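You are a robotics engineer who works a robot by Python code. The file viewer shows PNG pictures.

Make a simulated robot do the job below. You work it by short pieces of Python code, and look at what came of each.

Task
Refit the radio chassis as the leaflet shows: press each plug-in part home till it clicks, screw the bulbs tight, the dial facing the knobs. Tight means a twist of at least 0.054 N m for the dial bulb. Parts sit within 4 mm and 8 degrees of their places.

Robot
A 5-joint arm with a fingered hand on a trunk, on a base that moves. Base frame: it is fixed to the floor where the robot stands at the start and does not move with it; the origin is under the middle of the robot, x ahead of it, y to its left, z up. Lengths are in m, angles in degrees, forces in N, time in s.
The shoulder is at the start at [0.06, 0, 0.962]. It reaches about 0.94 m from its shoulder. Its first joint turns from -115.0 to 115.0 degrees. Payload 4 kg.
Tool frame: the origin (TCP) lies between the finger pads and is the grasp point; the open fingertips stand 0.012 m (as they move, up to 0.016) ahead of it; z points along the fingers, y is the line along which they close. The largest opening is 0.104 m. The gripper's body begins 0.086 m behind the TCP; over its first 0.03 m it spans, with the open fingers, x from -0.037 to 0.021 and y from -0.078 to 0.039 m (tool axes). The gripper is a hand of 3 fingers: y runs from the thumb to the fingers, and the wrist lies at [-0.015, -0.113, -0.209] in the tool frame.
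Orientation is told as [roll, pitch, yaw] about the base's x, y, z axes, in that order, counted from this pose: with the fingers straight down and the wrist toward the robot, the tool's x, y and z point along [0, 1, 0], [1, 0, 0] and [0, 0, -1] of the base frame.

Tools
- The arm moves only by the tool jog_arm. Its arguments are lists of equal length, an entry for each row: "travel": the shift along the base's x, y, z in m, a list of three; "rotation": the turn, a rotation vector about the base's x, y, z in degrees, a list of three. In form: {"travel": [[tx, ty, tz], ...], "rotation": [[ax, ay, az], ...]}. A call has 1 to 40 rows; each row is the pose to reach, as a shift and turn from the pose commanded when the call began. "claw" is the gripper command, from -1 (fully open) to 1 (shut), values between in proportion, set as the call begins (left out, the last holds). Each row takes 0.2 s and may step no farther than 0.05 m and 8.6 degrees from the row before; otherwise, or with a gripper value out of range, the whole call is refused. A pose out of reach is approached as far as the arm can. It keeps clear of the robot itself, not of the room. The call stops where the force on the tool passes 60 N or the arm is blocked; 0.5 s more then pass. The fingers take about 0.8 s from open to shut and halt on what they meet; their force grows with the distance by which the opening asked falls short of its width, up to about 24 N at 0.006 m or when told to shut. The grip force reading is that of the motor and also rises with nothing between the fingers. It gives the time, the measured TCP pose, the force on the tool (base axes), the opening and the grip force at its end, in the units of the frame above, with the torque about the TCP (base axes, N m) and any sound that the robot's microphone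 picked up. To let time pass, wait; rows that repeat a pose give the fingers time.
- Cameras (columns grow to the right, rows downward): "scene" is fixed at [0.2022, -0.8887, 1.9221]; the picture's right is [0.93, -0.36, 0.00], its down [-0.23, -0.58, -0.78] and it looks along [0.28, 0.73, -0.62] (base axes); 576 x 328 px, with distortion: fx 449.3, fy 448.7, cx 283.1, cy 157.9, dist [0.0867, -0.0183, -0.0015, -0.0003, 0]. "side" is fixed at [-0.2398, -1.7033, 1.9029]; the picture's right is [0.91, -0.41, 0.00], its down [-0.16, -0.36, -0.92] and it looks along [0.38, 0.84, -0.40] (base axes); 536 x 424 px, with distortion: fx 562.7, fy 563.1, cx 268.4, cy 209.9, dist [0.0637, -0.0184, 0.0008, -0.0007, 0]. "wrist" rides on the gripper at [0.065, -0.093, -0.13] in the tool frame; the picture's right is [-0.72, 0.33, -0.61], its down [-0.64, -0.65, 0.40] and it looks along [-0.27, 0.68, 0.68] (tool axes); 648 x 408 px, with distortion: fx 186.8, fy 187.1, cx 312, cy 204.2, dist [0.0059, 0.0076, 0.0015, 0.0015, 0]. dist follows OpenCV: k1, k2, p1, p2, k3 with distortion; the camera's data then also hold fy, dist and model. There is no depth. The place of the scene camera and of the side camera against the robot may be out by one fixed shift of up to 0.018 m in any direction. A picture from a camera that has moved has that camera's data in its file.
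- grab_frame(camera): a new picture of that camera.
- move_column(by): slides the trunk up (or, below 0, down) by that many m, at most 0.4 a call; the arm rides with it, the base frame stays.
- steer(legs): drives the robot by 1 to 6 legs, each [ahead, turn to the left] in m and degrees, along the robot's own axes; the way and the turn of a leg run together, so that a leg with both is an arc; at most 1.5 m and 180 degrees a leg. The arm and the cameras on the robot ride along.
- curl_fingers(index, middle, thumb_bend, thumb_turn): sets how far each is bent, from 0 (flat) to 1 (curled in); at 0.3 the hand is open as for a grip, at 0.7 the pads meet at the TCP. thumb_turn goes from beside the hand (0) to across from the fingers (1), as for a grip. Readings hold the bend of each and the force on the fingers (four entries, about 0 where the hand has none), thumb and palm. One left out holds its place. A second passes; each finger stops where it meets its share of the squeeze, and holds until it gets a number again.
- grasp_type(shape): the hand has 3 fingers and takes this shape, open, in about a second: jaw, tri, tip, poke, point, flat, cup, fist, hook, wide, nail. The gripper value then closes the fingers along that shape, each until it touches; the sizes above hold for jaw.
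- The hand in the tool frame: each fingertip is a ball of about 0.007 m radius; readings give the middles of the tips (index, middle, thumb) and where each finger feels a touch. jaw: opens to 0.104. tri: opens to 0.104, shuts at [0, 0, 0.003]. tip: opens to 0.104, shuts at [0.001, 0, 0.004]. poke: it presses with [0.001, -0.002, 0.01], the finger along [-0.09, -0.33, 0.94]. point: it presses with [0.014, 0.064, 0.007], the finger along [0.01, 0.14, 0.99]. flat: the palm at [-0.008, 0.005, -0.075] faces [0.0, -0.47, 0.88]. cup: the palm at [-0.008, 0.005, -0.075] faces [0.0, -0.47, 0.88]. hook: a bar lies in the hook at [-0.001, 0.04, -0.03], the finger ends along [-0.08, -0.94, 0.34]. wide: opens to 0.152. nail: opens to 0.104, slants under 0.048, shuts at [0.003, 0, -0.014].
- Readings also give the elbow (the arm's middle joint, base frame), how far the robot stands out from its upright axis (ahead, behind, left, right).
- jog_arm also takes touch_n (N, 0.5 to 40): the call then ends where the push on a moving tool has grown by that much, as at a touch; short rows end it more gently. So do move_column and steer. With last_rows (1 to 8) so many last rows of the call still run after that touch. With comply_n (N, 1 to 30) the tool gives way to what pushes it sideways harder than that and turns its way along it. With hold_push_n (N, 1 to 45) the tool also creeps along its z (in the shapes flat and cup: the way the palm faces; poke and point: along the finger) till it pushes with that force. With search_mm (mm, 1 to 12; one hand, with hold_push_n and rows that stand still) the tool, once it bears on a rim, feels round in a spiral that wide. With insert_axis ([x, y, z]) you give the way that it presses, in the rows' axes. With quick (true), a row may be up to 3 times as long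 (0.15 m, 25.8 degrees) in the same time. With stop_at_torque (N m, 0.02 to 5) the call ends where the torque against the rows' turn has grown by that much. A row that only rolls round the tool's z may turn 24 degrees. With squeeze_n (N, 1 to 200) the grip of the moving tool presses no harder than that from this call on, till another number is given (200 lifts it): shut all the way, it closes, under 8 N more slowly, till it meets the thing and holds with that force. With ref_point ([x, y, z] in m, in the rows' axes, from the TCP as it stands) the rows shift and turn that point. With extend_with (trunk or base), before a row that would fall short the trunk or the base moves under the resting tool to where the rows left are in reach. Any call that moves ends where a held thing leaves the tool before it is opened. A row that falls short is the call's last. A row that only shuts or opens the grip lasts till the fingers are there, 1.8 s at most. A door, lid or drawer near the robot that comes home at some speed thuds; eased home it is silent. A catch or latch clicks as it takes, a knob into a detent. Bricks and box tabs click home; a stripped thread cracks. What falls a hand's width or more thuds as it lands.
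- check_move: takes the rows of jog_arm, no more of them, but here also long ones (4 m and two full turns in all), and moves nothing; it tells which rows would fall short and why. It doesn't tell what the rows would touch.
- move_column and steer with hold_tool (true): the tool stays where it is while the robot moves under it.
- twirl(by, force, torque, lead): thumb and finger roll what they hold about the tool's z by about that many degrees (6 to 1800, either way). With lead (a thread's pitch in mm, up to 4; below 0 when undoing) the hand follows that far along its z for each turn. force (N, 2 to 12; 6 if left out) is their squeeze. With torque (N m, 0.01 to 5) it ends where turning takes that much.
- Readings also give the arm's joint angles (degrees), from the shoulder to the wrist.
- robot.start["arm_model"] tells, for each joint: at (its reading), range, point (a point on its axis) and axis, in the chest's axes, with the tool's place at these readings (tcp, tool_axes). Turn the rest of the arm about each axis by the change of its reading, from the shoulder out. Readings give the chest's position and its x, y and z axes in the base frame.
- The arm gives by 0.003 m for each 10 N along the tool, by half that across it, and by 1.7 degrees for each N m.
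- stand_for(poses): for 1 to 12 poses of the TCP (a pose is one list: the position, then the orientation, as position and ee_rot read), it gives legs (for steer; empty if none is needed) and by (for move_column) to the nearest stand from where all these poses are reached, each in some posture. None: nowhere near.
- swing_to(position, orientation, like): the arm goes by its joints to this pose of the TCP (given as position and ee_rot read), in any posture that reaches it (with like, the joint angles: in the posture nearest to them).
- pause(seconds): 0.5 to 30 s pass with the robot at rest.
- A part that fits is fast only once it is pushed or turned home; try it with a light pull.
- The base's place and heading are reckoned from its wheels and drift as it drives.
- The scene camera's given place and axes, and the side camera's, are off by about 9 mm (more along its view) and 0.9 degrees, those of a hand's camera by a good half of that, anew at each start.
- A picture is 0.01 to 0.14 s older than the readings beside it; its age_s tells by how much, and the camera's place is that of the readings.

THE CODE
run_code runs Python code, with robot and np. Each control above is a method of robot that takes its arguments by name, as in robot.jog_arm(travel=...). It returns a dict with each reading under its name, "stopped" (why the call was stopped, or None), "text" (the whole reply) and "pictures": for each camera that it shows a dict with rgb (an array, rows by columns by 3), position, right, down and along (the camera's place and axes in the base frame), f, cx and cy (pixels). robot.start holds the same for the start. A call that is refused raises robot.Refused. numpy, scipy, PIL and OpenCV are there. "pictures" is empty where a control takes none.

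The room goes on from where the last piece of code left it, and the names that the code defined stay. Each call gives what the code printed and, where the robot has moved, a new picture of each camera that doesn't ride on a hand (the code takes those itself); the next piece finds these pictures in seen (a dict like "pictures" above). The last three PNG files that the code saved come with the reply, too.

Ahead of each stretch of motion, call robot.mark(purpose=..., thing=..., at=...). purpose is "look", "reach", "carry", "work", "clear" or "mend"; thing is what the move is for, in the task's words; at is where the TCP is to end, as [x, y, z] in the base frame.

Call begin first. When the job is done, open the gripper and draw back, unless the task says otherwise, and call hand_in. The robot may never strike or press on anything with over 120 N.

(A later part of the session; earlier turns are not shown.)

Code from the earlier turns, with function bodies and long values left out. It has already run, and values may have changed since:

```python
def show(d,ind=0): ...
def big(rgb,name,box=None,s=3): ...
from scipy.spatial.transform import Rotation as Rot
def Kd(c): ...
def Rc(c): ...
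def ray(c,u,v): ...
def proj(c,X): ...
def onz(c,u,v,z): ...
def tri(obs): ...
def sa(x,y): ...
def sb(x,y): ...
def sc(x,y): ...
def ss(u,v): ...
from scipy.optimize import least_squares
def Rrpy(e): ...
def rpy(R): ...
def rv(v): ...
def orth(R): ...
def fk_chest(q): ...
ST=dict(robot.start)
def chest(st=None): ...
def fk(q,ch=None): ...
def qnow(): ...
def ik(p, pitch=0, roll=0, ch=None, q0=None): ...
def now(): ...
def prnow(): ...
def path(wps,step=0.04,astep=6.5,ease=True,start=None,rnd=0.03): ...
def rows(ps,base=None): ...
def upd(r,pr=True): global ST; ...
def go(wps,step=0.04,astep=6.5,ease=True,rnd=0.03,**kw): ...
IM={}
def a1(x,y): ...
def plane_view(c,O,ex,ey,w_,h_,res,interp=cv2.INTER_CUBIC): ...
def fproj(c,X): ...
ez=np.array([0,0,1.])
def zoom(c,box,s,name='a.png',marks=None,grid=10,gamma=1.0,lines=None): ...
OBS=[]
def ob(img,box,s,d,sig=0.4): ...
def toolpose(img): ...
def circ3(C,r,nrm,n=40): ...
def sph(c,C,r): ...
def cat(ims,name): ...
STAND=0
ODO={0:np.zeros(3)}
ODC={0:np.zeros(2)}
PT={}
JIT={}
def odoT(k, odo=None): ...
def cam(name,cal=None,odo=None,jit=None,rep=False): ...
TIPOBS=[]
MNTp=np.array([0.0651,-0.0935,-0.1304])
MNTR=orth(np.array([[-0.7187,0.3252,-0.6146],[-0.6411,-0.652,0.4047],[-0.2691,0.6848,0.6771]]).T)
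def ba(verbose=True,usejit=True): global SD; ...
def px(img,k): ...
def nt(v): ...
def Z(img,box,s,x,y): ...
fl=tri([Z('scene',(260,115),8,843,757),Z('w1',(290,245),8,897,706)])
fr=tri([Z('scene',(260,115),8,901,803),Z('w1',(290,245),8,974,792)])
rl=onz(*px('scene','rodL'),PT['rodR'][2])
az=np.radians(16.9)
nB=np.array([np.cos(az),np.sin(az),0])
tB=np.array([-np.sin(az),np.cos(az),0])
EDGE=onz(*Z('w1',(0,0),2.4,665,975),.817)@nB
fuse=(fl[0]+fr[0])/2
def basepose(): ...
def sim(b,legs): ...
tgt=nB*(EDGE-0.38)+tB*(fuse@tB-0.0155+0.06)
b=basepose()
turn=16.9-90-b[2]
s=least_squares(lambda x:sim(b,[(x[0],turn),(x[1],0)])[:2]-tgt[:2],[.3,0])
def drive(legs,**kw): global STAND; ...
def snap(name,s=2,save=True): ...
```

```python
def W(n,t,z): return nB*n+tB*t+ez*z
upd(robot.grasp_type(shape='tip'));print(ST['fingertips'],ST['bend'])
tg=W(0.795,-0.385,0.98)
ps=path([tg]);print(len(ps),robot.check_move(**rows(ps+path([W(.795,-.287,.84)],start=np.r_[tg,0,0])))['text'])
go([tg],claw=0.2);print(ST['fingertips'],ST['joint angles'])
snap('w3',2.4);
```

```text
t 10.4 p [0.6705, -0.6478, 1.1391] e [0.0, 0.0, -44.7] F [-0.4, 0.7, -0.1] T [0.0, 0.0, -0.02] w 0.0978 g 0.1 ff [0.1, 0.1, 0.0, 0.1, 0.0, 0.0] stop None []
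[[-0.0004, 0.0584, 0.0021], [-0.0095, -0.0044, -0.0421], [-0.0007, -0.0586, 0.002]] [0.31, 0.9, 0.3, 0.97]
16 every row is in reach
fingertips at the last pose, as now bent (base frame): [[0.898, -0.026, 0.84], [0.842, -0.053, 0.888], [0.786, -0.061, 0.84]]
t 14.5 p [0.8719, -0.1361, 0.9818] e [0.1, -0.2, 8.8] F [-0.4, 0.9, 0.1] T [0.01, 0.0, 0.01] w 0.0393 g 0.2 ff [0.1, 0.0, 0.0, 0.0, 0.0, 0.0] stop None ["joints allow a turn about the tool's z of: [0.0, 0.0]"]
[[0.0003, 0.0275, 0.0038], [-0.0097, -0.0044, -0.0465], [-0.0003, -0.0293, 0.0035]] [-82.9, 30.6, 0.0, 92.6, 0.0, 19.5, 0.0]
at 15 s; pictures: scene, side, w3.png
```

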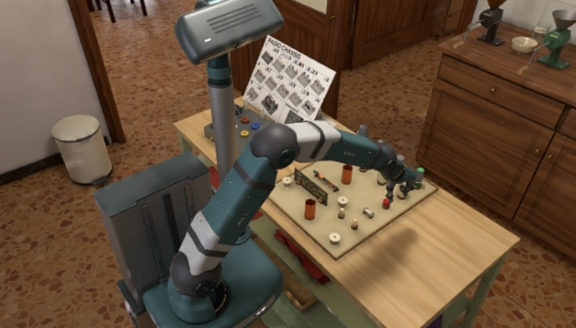

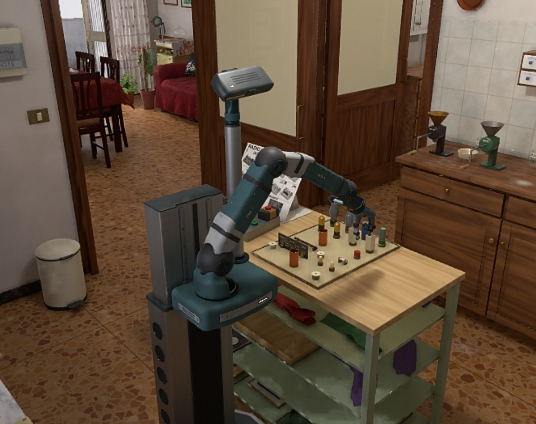

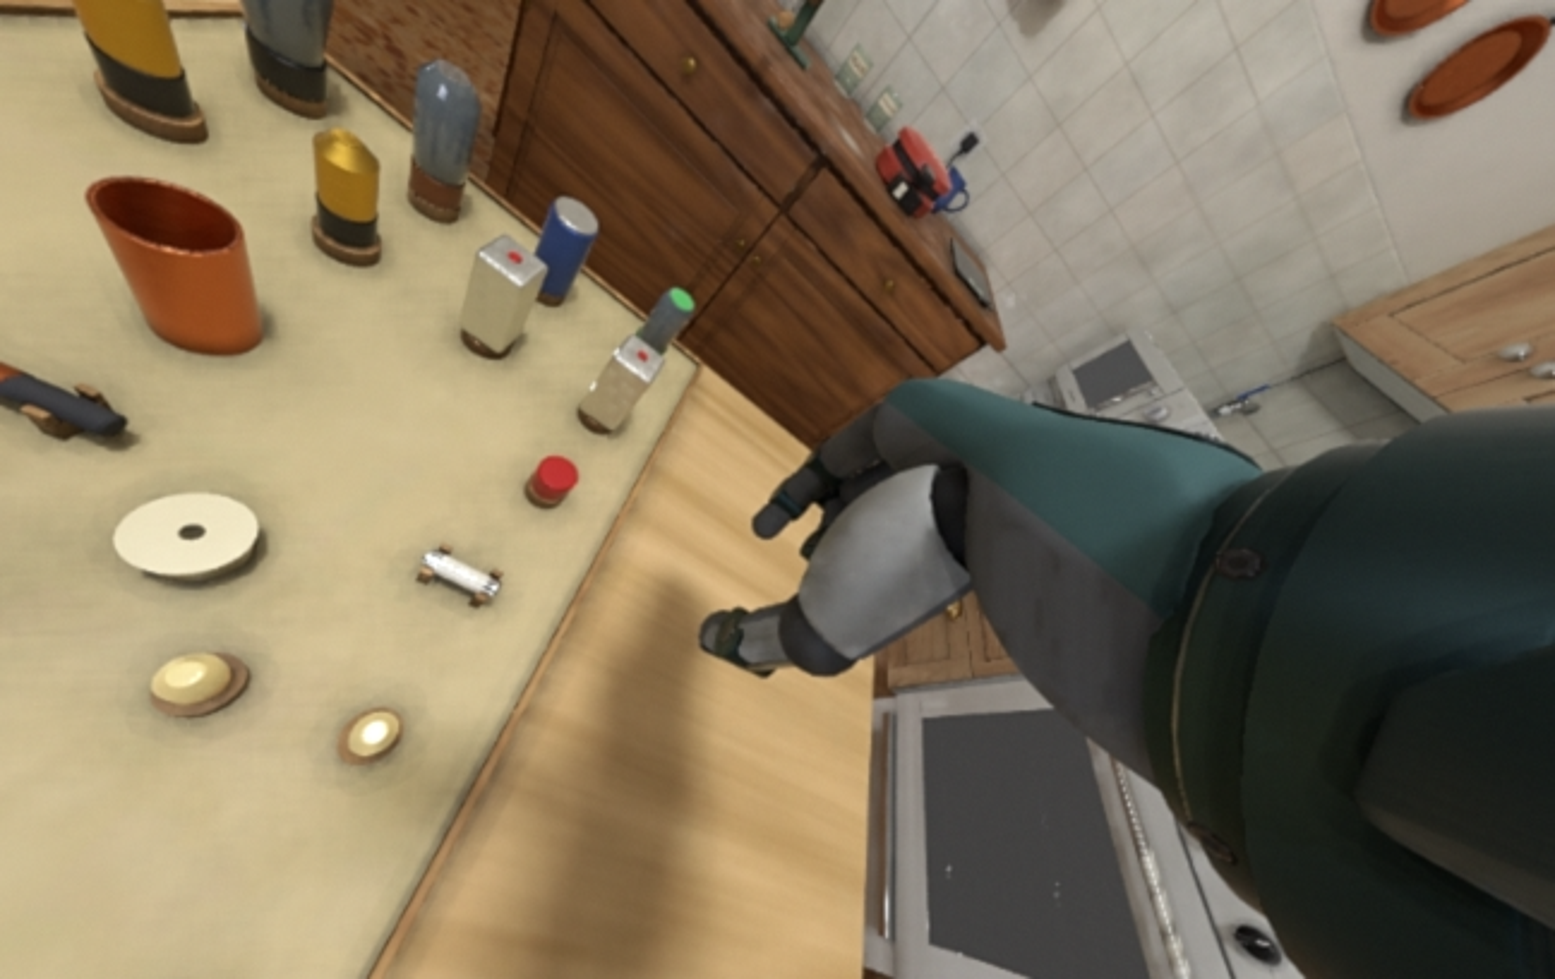

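```python
zoom(IM['w3'],(160,60,310,260),7,'a.png')
zoom(IM['w3'],(0,130,220,330),7,'b.png');
```

```text
at 15 s; pictures: a.png, b.png
```

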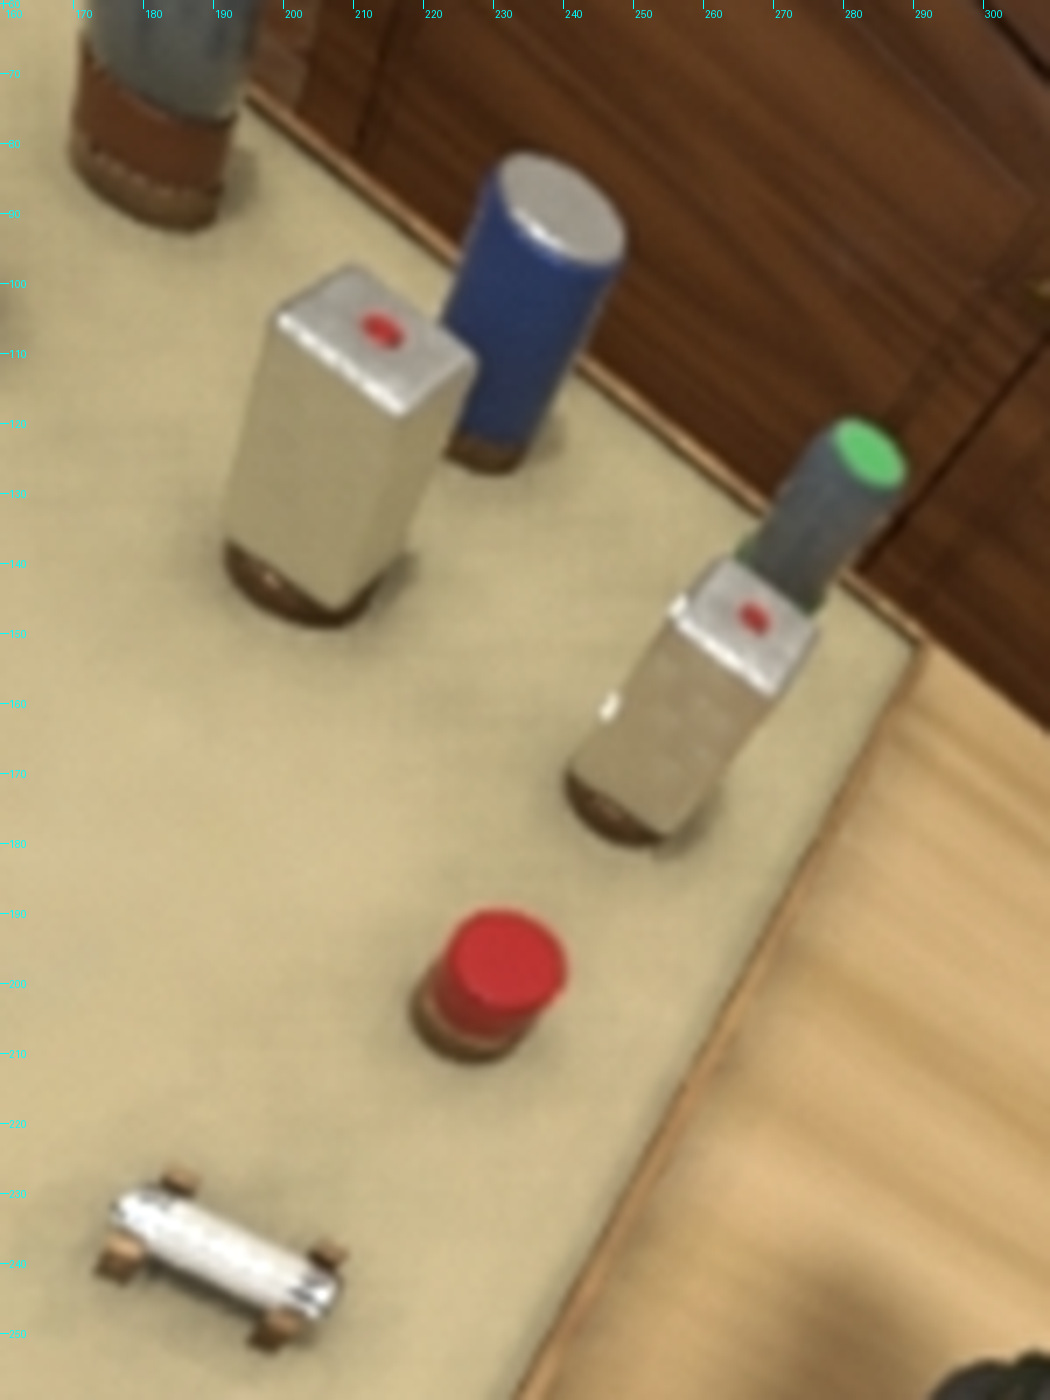

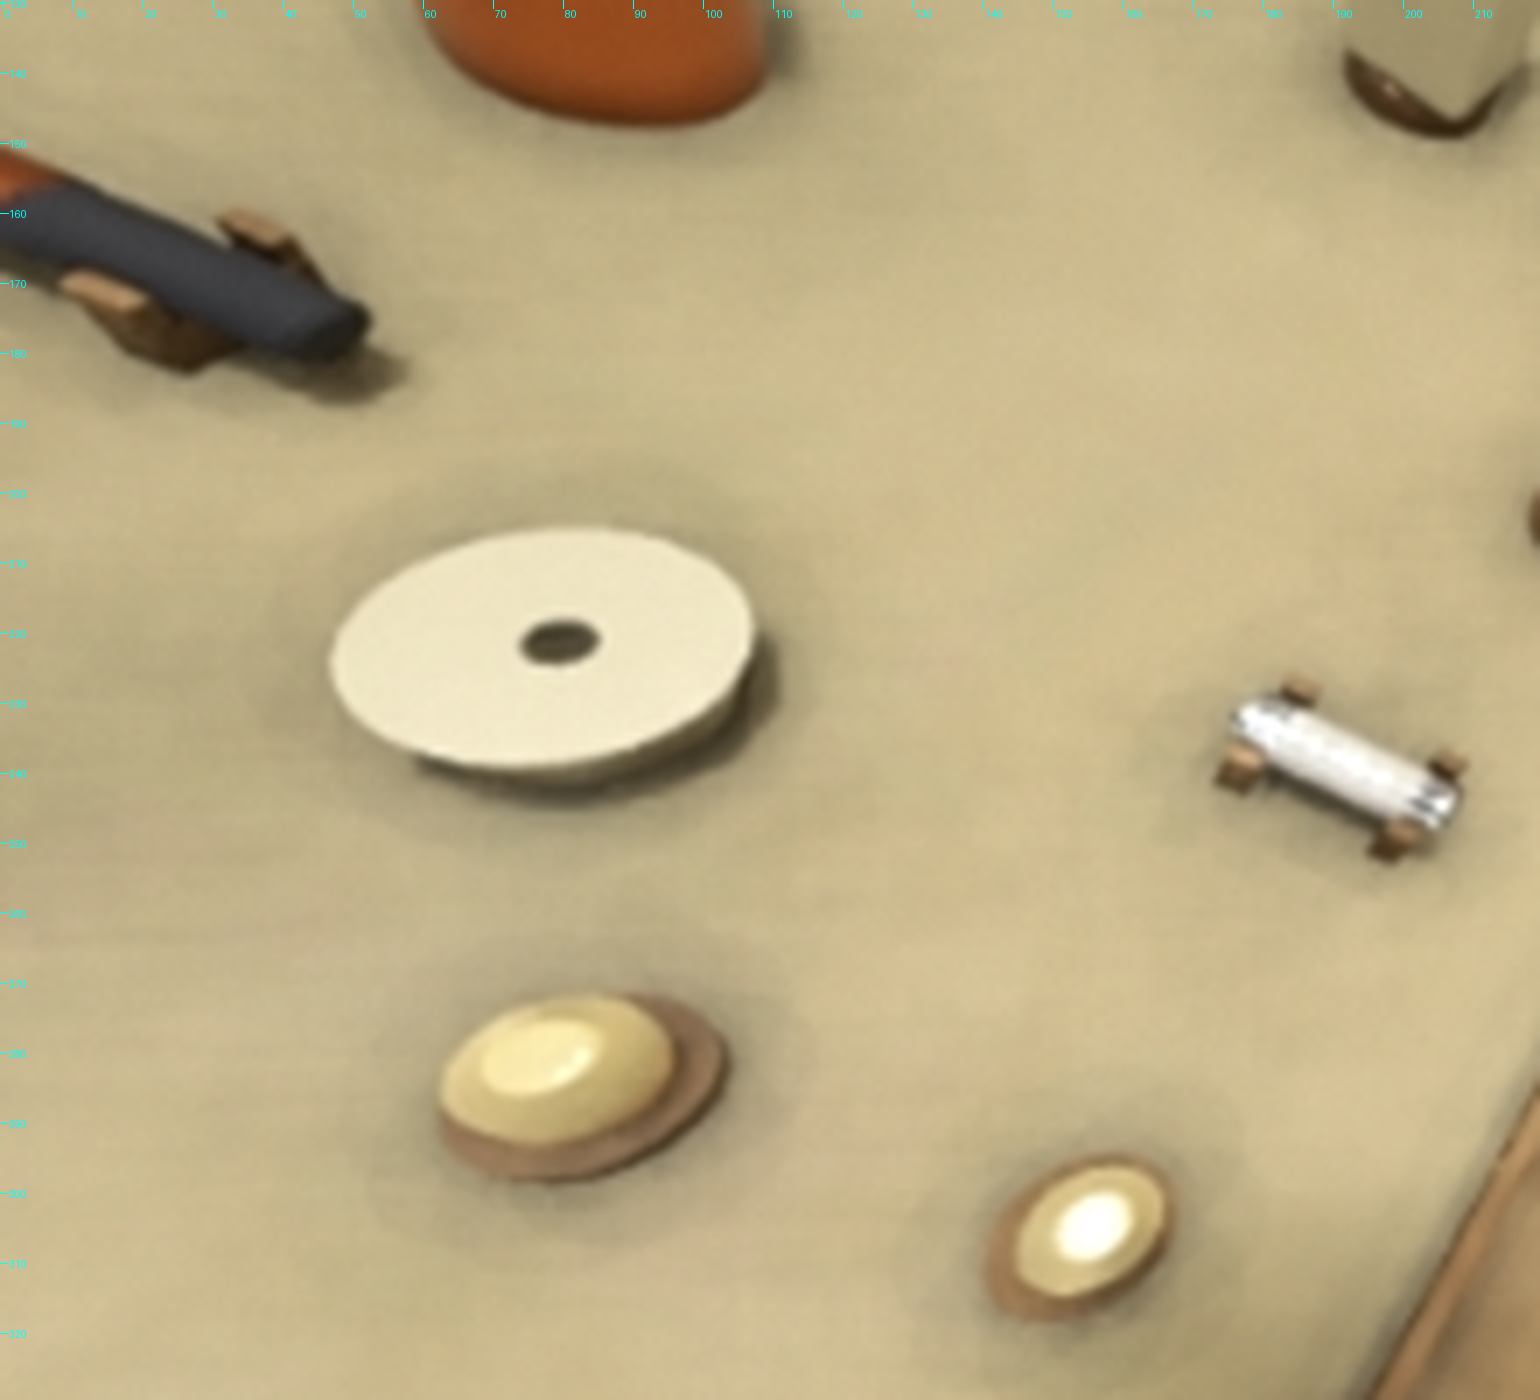

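```python
ob('w3',(160,60),7,dict(if1=(382,331),if2=(754,619),cap=(561,207),eye=(869,454),redplug=(507,960),trayBR=(928,642)),.3)
ob('w3',(160,60),7,dict(fuse=(224,1254)),.4)
ob('scene',(260,115),8,dict(fuse=(871,782)),.5);ob('w1',(290,245),8,dict(fuse=(936,752)),.6)
ob('w3',(0,130),7,dict(knob2=(560,642)),.25);ob('w3',(0,130),7,dict(bulb1=(537,1056),bulb2=(1094,1226),rodR=(336,332)),.5)
ob('w3',(0,0),2.4,dict(sh1=(169,214)),.8)
ba()
def rep(X):  # true -> as the robot reckons at this stand
    Q,t=odoT(STAND);return Q.T@(np.array(X)-t)
def tru(X):
    Q,t=odoT(STAND);return Q@np.array(X)+t
print(nt(PT['fuse']),nt(rep(PT['fuse'])),SD[3]['fuse'])
f=rep(PT['fuse'])
robot.mark(purpose='reach',thing='fuse',at=f.tolist())
go([f+[0,0,0.04]],claw=0.35);print(ST['fingertips'])
c=snap('w4',2.4)
```

```text
cost 28.581682415939454 315 153
wrist [-0.0042  0.0027 -0.0062 -0.1108 -0.2081  0.3785] [0.0012 0.0013 0.0036 0.1992 0.1555 0.1428]
[-0.0003  0.0113 -0.011  -0.7923  0.2192 -0.1984] [-0.0001  0.003  -0.0068  0.0868  0.1716  0.4055]
{0: (array([0., 0., 0.]), array([0., 0., 0.])), 1: (array([ 0.0002, -0.0001,  0.9402]), array([0.0018, 0.0032, 0.2465]))}
[ 0.7925 -0.2856  0.8374] [ 0.7917 -0.2957  0.8374] [0.0035 0.0024 0.0039]
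t 16.0 p [0.8431, -0.0544, 0.8777] e [0.1, 0.4, 16.6] F [0.0, -0.2, 0.0] T [-0.02, 0.02, -0.01] w 0.0322 g 0.0 ff [0.1, 0.1, 0.1, 0.0, 0.0, 0.1] stop None ["joints allow a turn about the tool's z of: [0.0, 0.0]"]
[[-0.0004, 0.0241, 0.0033], [-0.0097, -0.0044, -0.0465], [-0.0004, -0.0235, 0.0031]]
at 16 s; pictures: scene, side, w4.png
```

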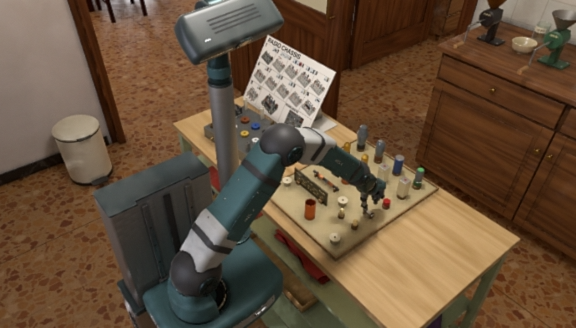

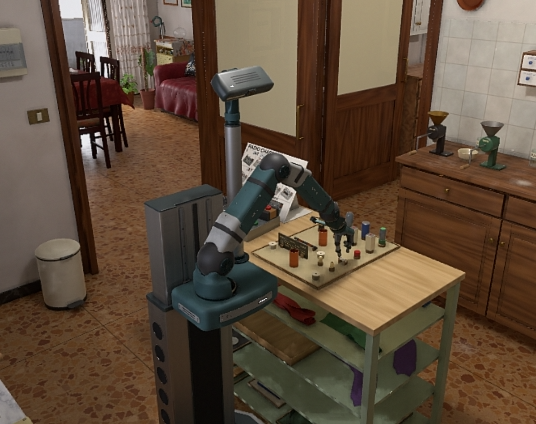

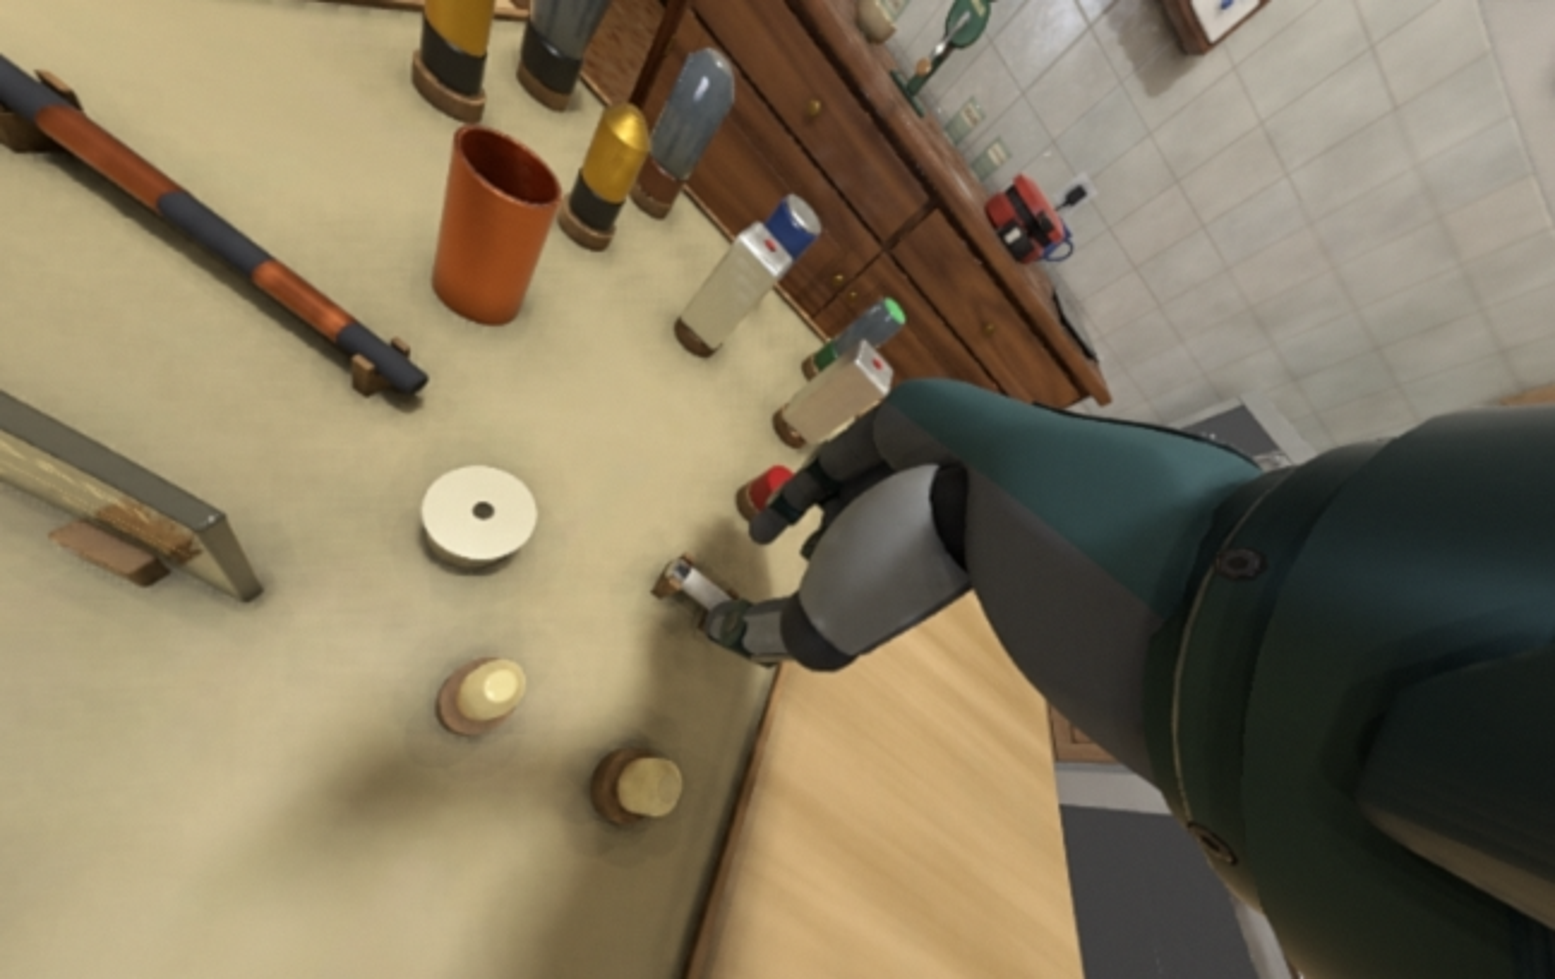

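```python
def camtool(name):
    # tool pose (true frame) from the picture's camera data
    c=IM[name];R=Rc(c)@MNTR.T;p=np.array(c['position'])-R@MNTp
    Q,t=odoT(c['stand']);return Q@p+t,Q@R
for n in ('w0','w1','w2','w3','w4'):
    IM[n].setdefault('stand',0);p,R=toolpose(n);c=IM[n];print(R.T@(c['position']-p),np.degrees(Rot.from_matrix(R.T@Rc(c)@MNTR.T).as_rotvec()),JIT.get(n))
def tipcirc(name,r=0.007):
    p,R=camtool(name);c=cam(name);return [sph(c,p+R@np.array(t),r) for t in IM[name]['st']['fingertips']]
c=cam('w4')
zoom(c,(260,190,350,285),14,'a.png',lines=tipcirc('w4'),gamma=.6,marks=fproj(c,PT['fuse']))
zoom(c,(150,80,390,350),5.5,'b.png',marks=fproj(c,np.array([PT[k] for k in ('knob2','bulb1','bulb2','if1','if2','cap','eye','rodR')])));
cat([zoom(cam('w1'),(305,175,365,225),12,None,lines=tipcirc('w1'),gamma=.6),zoom(cam('w1'),(265,270,325,320),12,None,lines=tipcirc('w1'),gamma=.6)],'c.png')
```

```text
[ 0.0653 -0.0933 -0.1308] [ 0.0045 -0.0239 -0.0037] [-0.      0.0001  0.     -0.0057  0.0019  0.0073]
[ 0.065  -0.094  -0.1303] [-0.0026  0.0278  0.0037] [-0.     -0.0001 -0.0001  0.008  -0.0012 -0.0012]
[ 0.0653 -0.0946 -0.1322] [ 0.1173  0.0165 -0.0008] None
[ 0.0642 -0.0933 -0.1303] [ 0.0509 -0.0316 -0.0264] [-0.      0.      0.     -0.003  -0.0023 -0.0034]
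[ 0.0656 -0.0933 -0.1306] [ 0.0083 -0.0424 -0.0109] None
at 16 s; pictures: a.png, b.png, c.png
```

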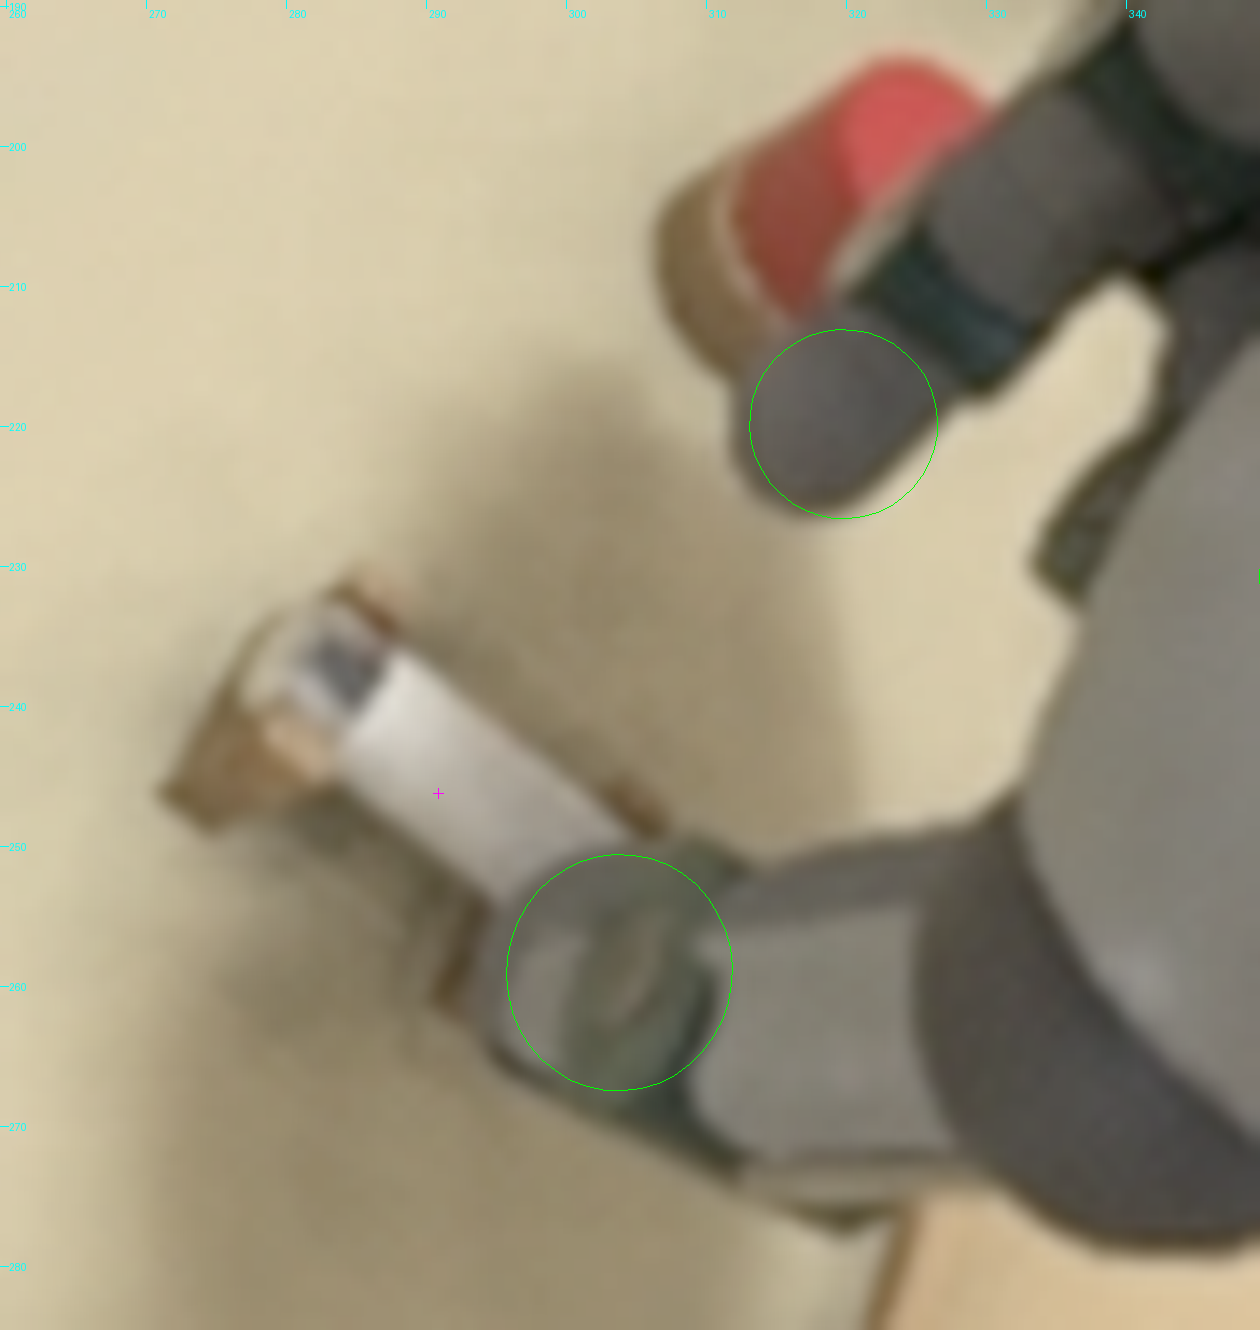

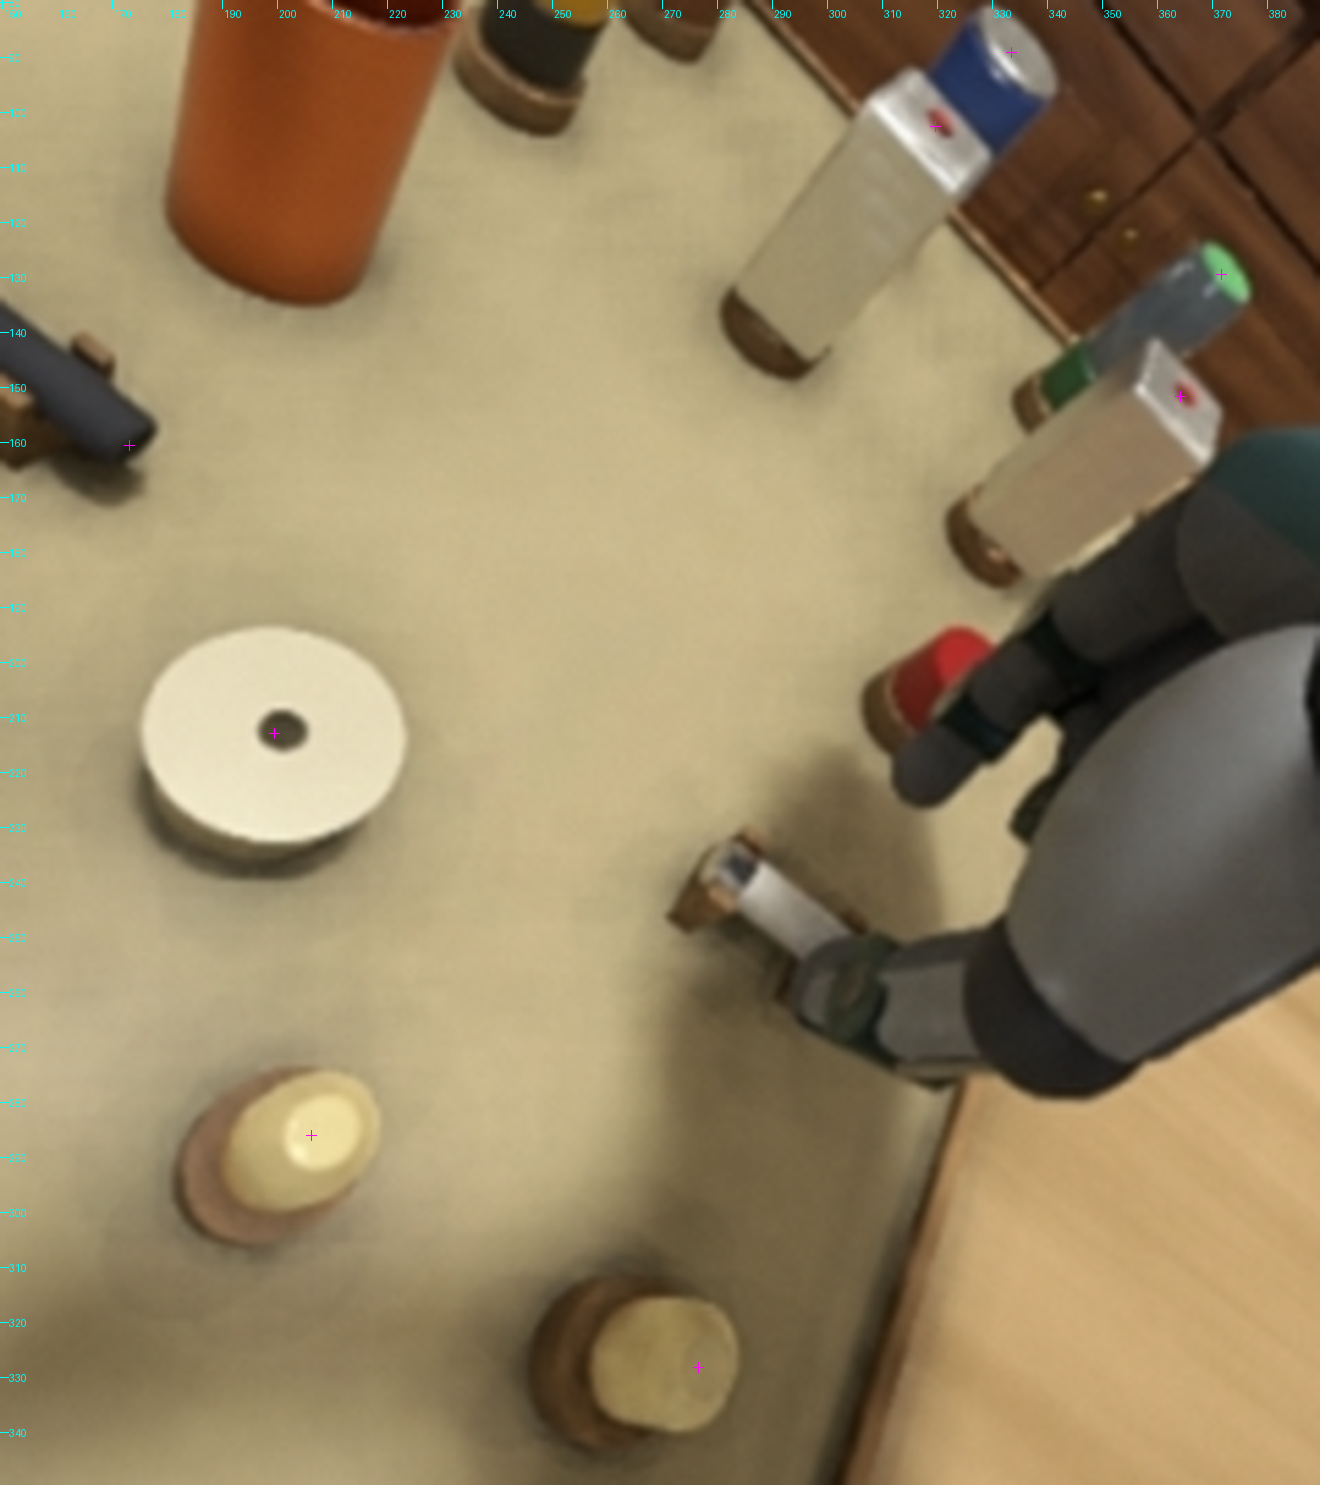

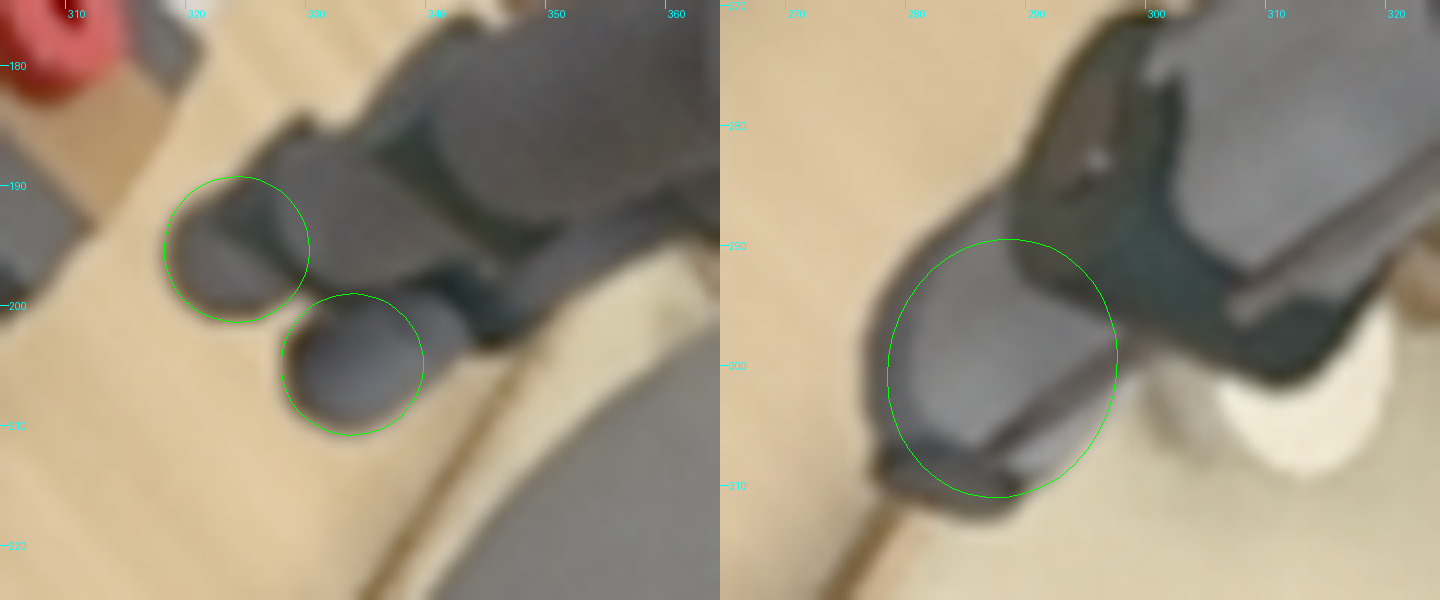

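```python
ob('w4',(150,80),5.5,dict(knob2=(283,730),if1=(939,123),if2=(1184,395),eye=(1226,272),cap=(1016,50)),.25)
ob('w4',(150,80),5.5,dict(bulb1=(323,1131),rodR=(137,445)),.5)
ob('w4',(0,0),2.4,dict(sh1=(509,165)),.7)
TIPOBS.append((np.array([-0.0004,0.0241,0.0033]),318.8,220.0,1.5))
TIPOBS.append((np.array([-0.0007,-0.0586,0.002]),287.0,301.0,2.5))
import inspect
ba()
def cyl(c,A,B,r,rb=None):
    A=np.array(A);B=np.array(B);a=(B-A)/np.linalg.norm(B-A);rb=rb or r
    L=[fproj(c,circ3(A,r,a)),fproj(c,circ3(B,rb,a))]
    v=c['position']-A;v-=a*(v@a);d=np.linalg.norm(v);v/=d;s=np.cross(a,v);k=r/d
    for sg in(1,-1):
        u=v*k+sg*s*np.sqrt(1-k*k);L.append(fproj(c,np.array([A+u*r,B+u*rb])))
    return L
def fit_show(fn,views,name='a.png',size=500,gamma=.8,half=None):
    ims=[]
    for v in views:
        c=cam(v);L=fn(c);allp=np.vstack(L);m=(allp.min(0)+allp.max(0))/2;h=half or int(max(np.ptp(allp,axis=0))/2+5)
        box=(int(m[0]-h),int(m[1]-h),int(m[0]-h)+2*h,int(m[1]-h)+2*h)
        print(v,box,size/(2*h));ims.append(zoom(c,box,size/(2*h),None,lines=L,gamma=gamma))
    cat(ims,name)
F=PT['fuse'];print(nt(F))
fit_show(lambda c:cyl(c,F+tB*.019,F-tB*.019,.005),['w1','w3','w4'])
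Rr=PT['rodR'];print(nt(Rr))
fit_show(lambda c:cyl(c,Rr,Rr+tB*.14,.005),['scene','w4'],'b.png',size=750)
```

```text
cost 31.147625199107843 341 159
wrist [-0.0041  0.0026 -0.0062 -0.114  -0.0954  0.4311] [0.0009 0.0009 0.0025 0.1641 0.1195 0.1165]
[-0.0022  0.0109 -0.0075 -0.7845  0.287  -0.1885] [-0.0026  0.0023 -0.0016  0.0886  0.2313  0.3833]
{0: (array([0., 0., 0.]), array([0., 0., 0.])), 1: (array([-0.0014,  0.0012,  0.8804]), array([0.0016, 0.0028, 0.2294]))}
[ 0.7918 -0.2849  0.8388]
w1 (394, 326, 418, 350) 20.833333333333332
w3 (169, 216, 213, 260) 11.363636363636363
w4 (270, 224, 312, 266) 11.904761904761905
[ 0.7859 -0.1505  0.8411]
scene (305, 160, 343, 198) 19.736842105263158
w4 (-85, -64, 185, 206) 2.7777777777777777
at 16 s; pictures: a.png, b.png
```

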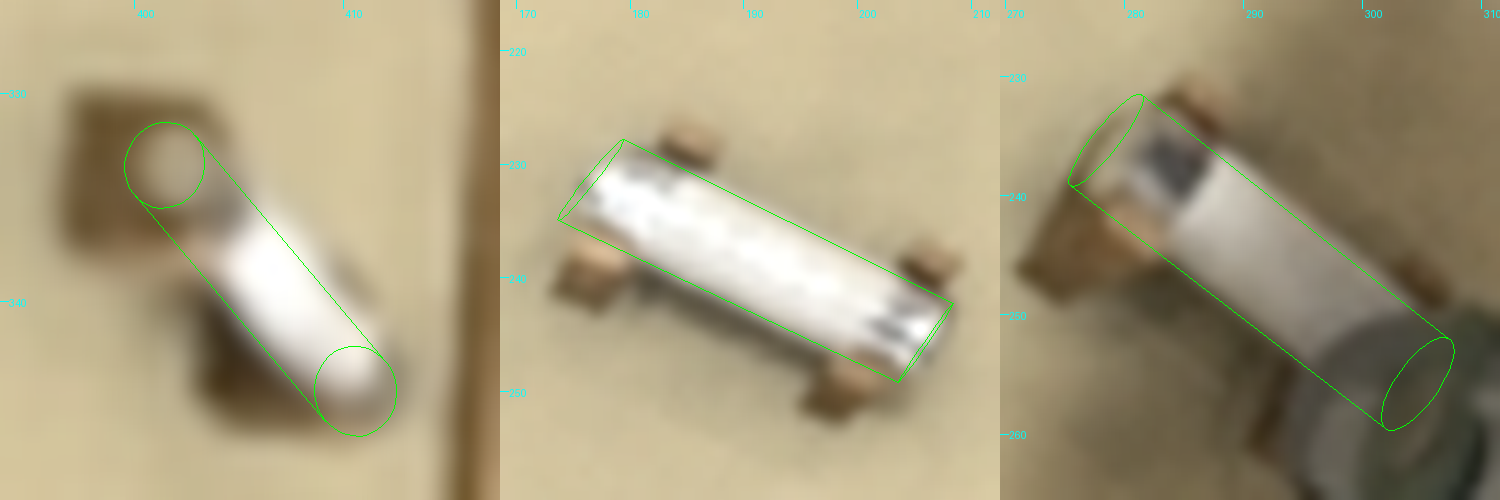

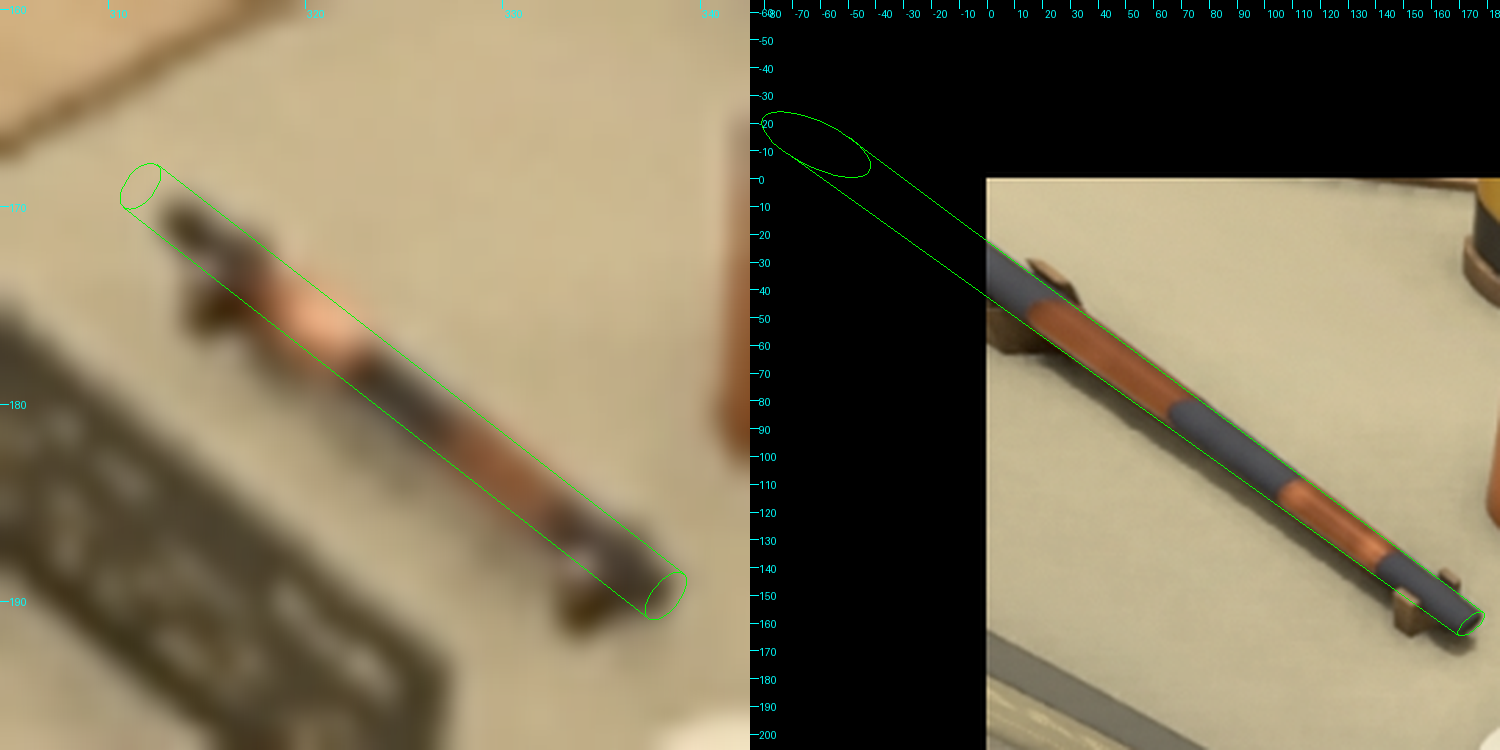

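```python
CMD=None
def now_meas(): return np.array(ST['position']),Rrpy(ST['ee_rot'])
def now(): return CMD if CMD is not None else now_meas()
def setcmd(tp,tR,r,k=0.35):
    global CMD
    p,R=now_meas()
    loaded=np.linalg.norm(r['force'])>2.5
    if r['stopped'] is None and (np.linalg.norm(tp-p)<0.003 or loaded):
        if loaded: k=0
        CMD=(tp+k*(p-tp),Rot.from_rotvec(k*Rot.from_matrix(R@tR.T).as_rotvec()).as_matrix()@tR)
    else: CMD=None
def jog(ps,**kw):
    global CMD
    r=upd(robot.jog_arm(**rows(ps),**kw))
    if 'hold_push_n' in kw or 'comply_n' in kw: CMD=None
    else: setcmd(ps[-1][0],ps[-1][1],r)
    return r
def go(wps,step=0.04,astep=6.5,ease=True,rnd=0.03,**kw): return jog(path(wps,step,astep,ease,rnd=rnd),**kw)
def hold(n=1,**kw): return jog([now()]*n,**kw)
_drive=drive
def drive(legs,**kw):
    global CMD
    CMD=None;return _drive(legs,**kw)
F=PT['fuse']+[0,0,0.0007]-tB*0.0005
g=rep(F)+[0,0,0.0033]
robot.mark(purpose='reach',thing='fuse',at=g.tolist())
go([g],step=0.014)
r=hold(1,claw=1,squeeze_n=12);print(r['text'])
c=snap('w5',save=False);zoom(cam('w5'),(260,190,350,285),12,'a.png',lines=tipcirc('w5')+cyl(cam('w5'),F+tB*.019,F-tB*.019,.005),gamma=.6);
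```

```text
t 17.3 p [0.8451, -0.0529, 0.8417] e [-0.1, 0.1, 16.7] F [-0.9, 0.8, -0.5] T [-0.02, 0.03, 0.02] w 0.0322 g 0.0 ff [0.0, 0.0, 0.0, 0.0, 0.1, 0.1] stop None ["joints allow a turn about the tool's z of: [0.0, 0.0]"]
t 18.8 p [0.845, -0.0528, 0.842] e [-0.1, 0.1, 16.7] F [1.6, -0.2, -0.3] T [-0.01, 0.03, -0.01] w 0.0035 g 11.7 ff [0.1, 0.0, 0.0, 0.0, 0.0, 0.0] stop None ['mean force: [-0.23, -0.1, 0.16]', "joints allow a turn about the tool's z of: [0.0, 0.0]"]
time_s: 18.8
position: [0.845, -0.0528, 0.842]
ee_rot: [-0.1, 0.1, 16.7]
force: [1.6, -0.2, -0.3]
mean force: [-0.23, -0.1, 0.16]
wrist_torque: [-0.01, 0.03, -0.01]
width: 0.0035
grip_force: 11.7
shape: tip
bend: [0.71, 0.95, 0.67, 1.0]
finger forces: [0.1, 0.0, 0.0, 0.0, 0.0, 0.0]
fingertips: [[0.0021, 0.0028, 0.0031], [-0.0097, -0.004, -0.0497], [0.0005, -0.0071, 0.0018]]
joint angles: [-90.8, 43.7, 0.0, 96.5, 0.0, 2.8, -0.1]
elbow: [0.4991, -0.1721, 1.3022]
joints allow a turn about the tool's z of: [0.0, 0.0]
trunk travel left (down, up): [-0.594, 0.396]
robot x, y, heading: [0.228, -0.19, -74.4]
stands out: [0.286, 0.286, 0.673, 0.326]
chest position: [0.2297, -0.1901, 1.0813]
chest axes: [[0.2729, -0.962, 0.0], [0.962, 0.2729, -0.0003], [0.0002, 0.0001, 1.0]]
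at 19 s; pictures: scene, side, a.png
```

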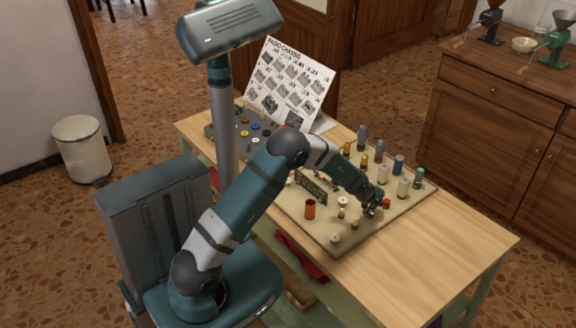

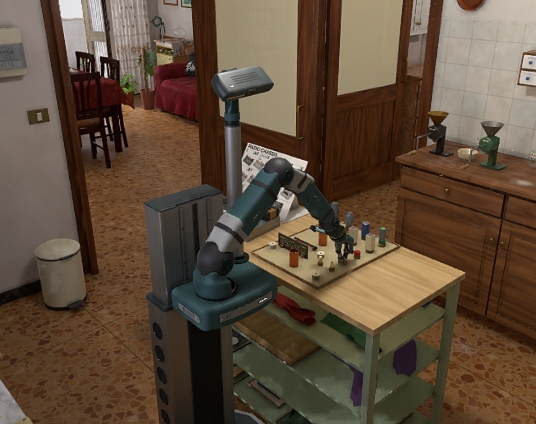

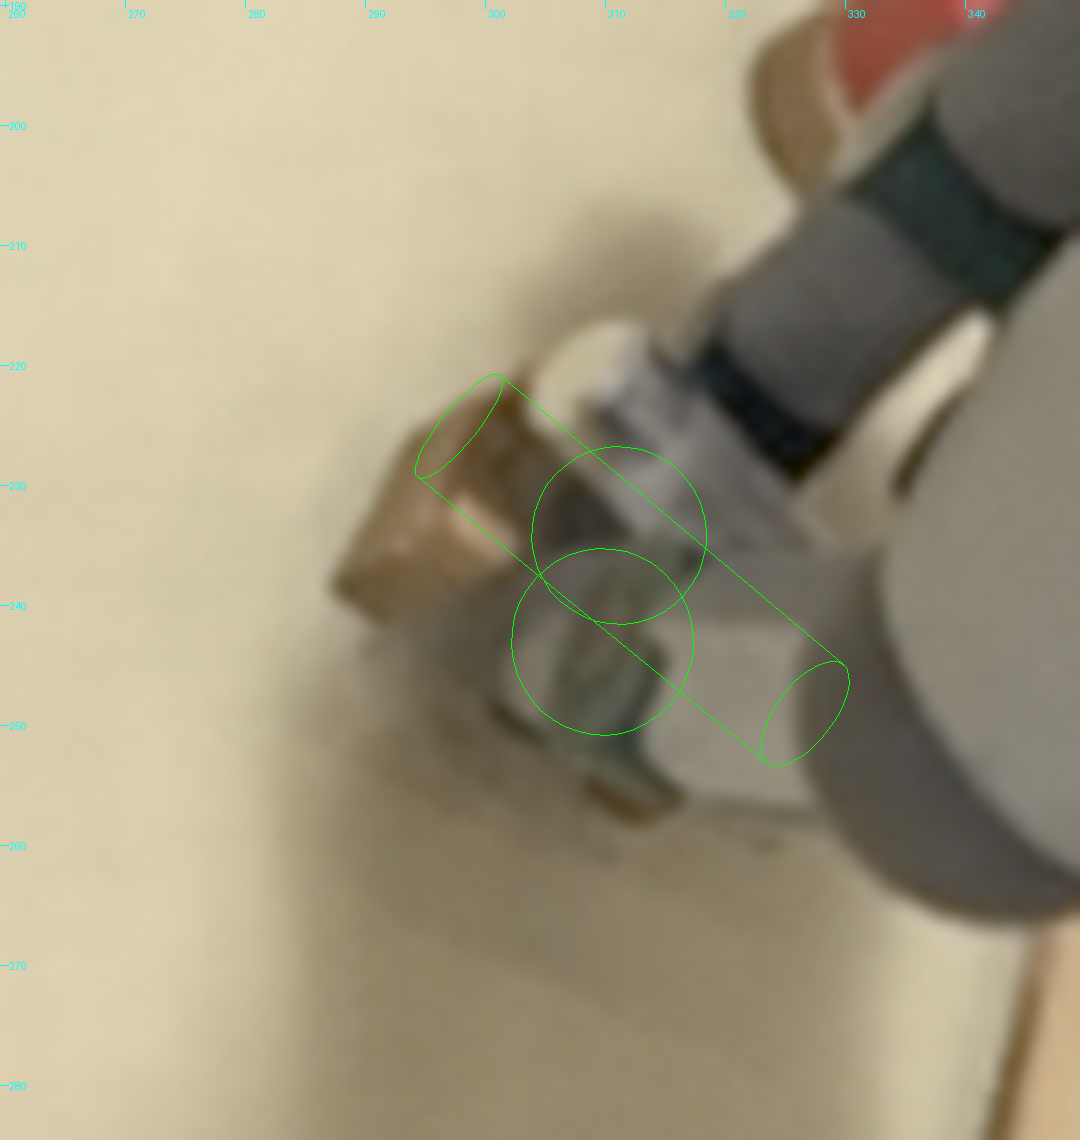

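```python
c=cam('w5');p,R=camtool('w5')
o,r=ray(c,308.3,221.0);ot=R.T@(o-p);rt=R.T@r
for d in np.arange(0.16,0.19,0.005): print(d,ot+rt*d)
print('fuse est in tool',R.T@(F-p))
zoom(c,(280,200,345,265),20,'a.png',gamma=.55)
zoom(c,(150,60,420,360),4.5,'b.png',marks=fproj(c,np.array([PT[k] for k in ('knob2','bulb1','bulb2','if1','if2','cap','eye','rodR')])));
```

```text
0.16 [ 0.0184 -0.0023 -0.0151]
0.165 [ 0.0168  0.0007 -0.0115]
0.17 [ 0.0153  0.0038 -0.0079]
0.17500000000000002 [ 0.0137  0.0069 -0.0042]
0.18000000000000002 [ 0.0122  0.01   -0.0006]
0.18500000000000003 [0.0106 0.013  0.003 ]
fuse est in tool [-0.0001  0.0002  0.0021]
at 19 s; pictures: a.png, b.png
```

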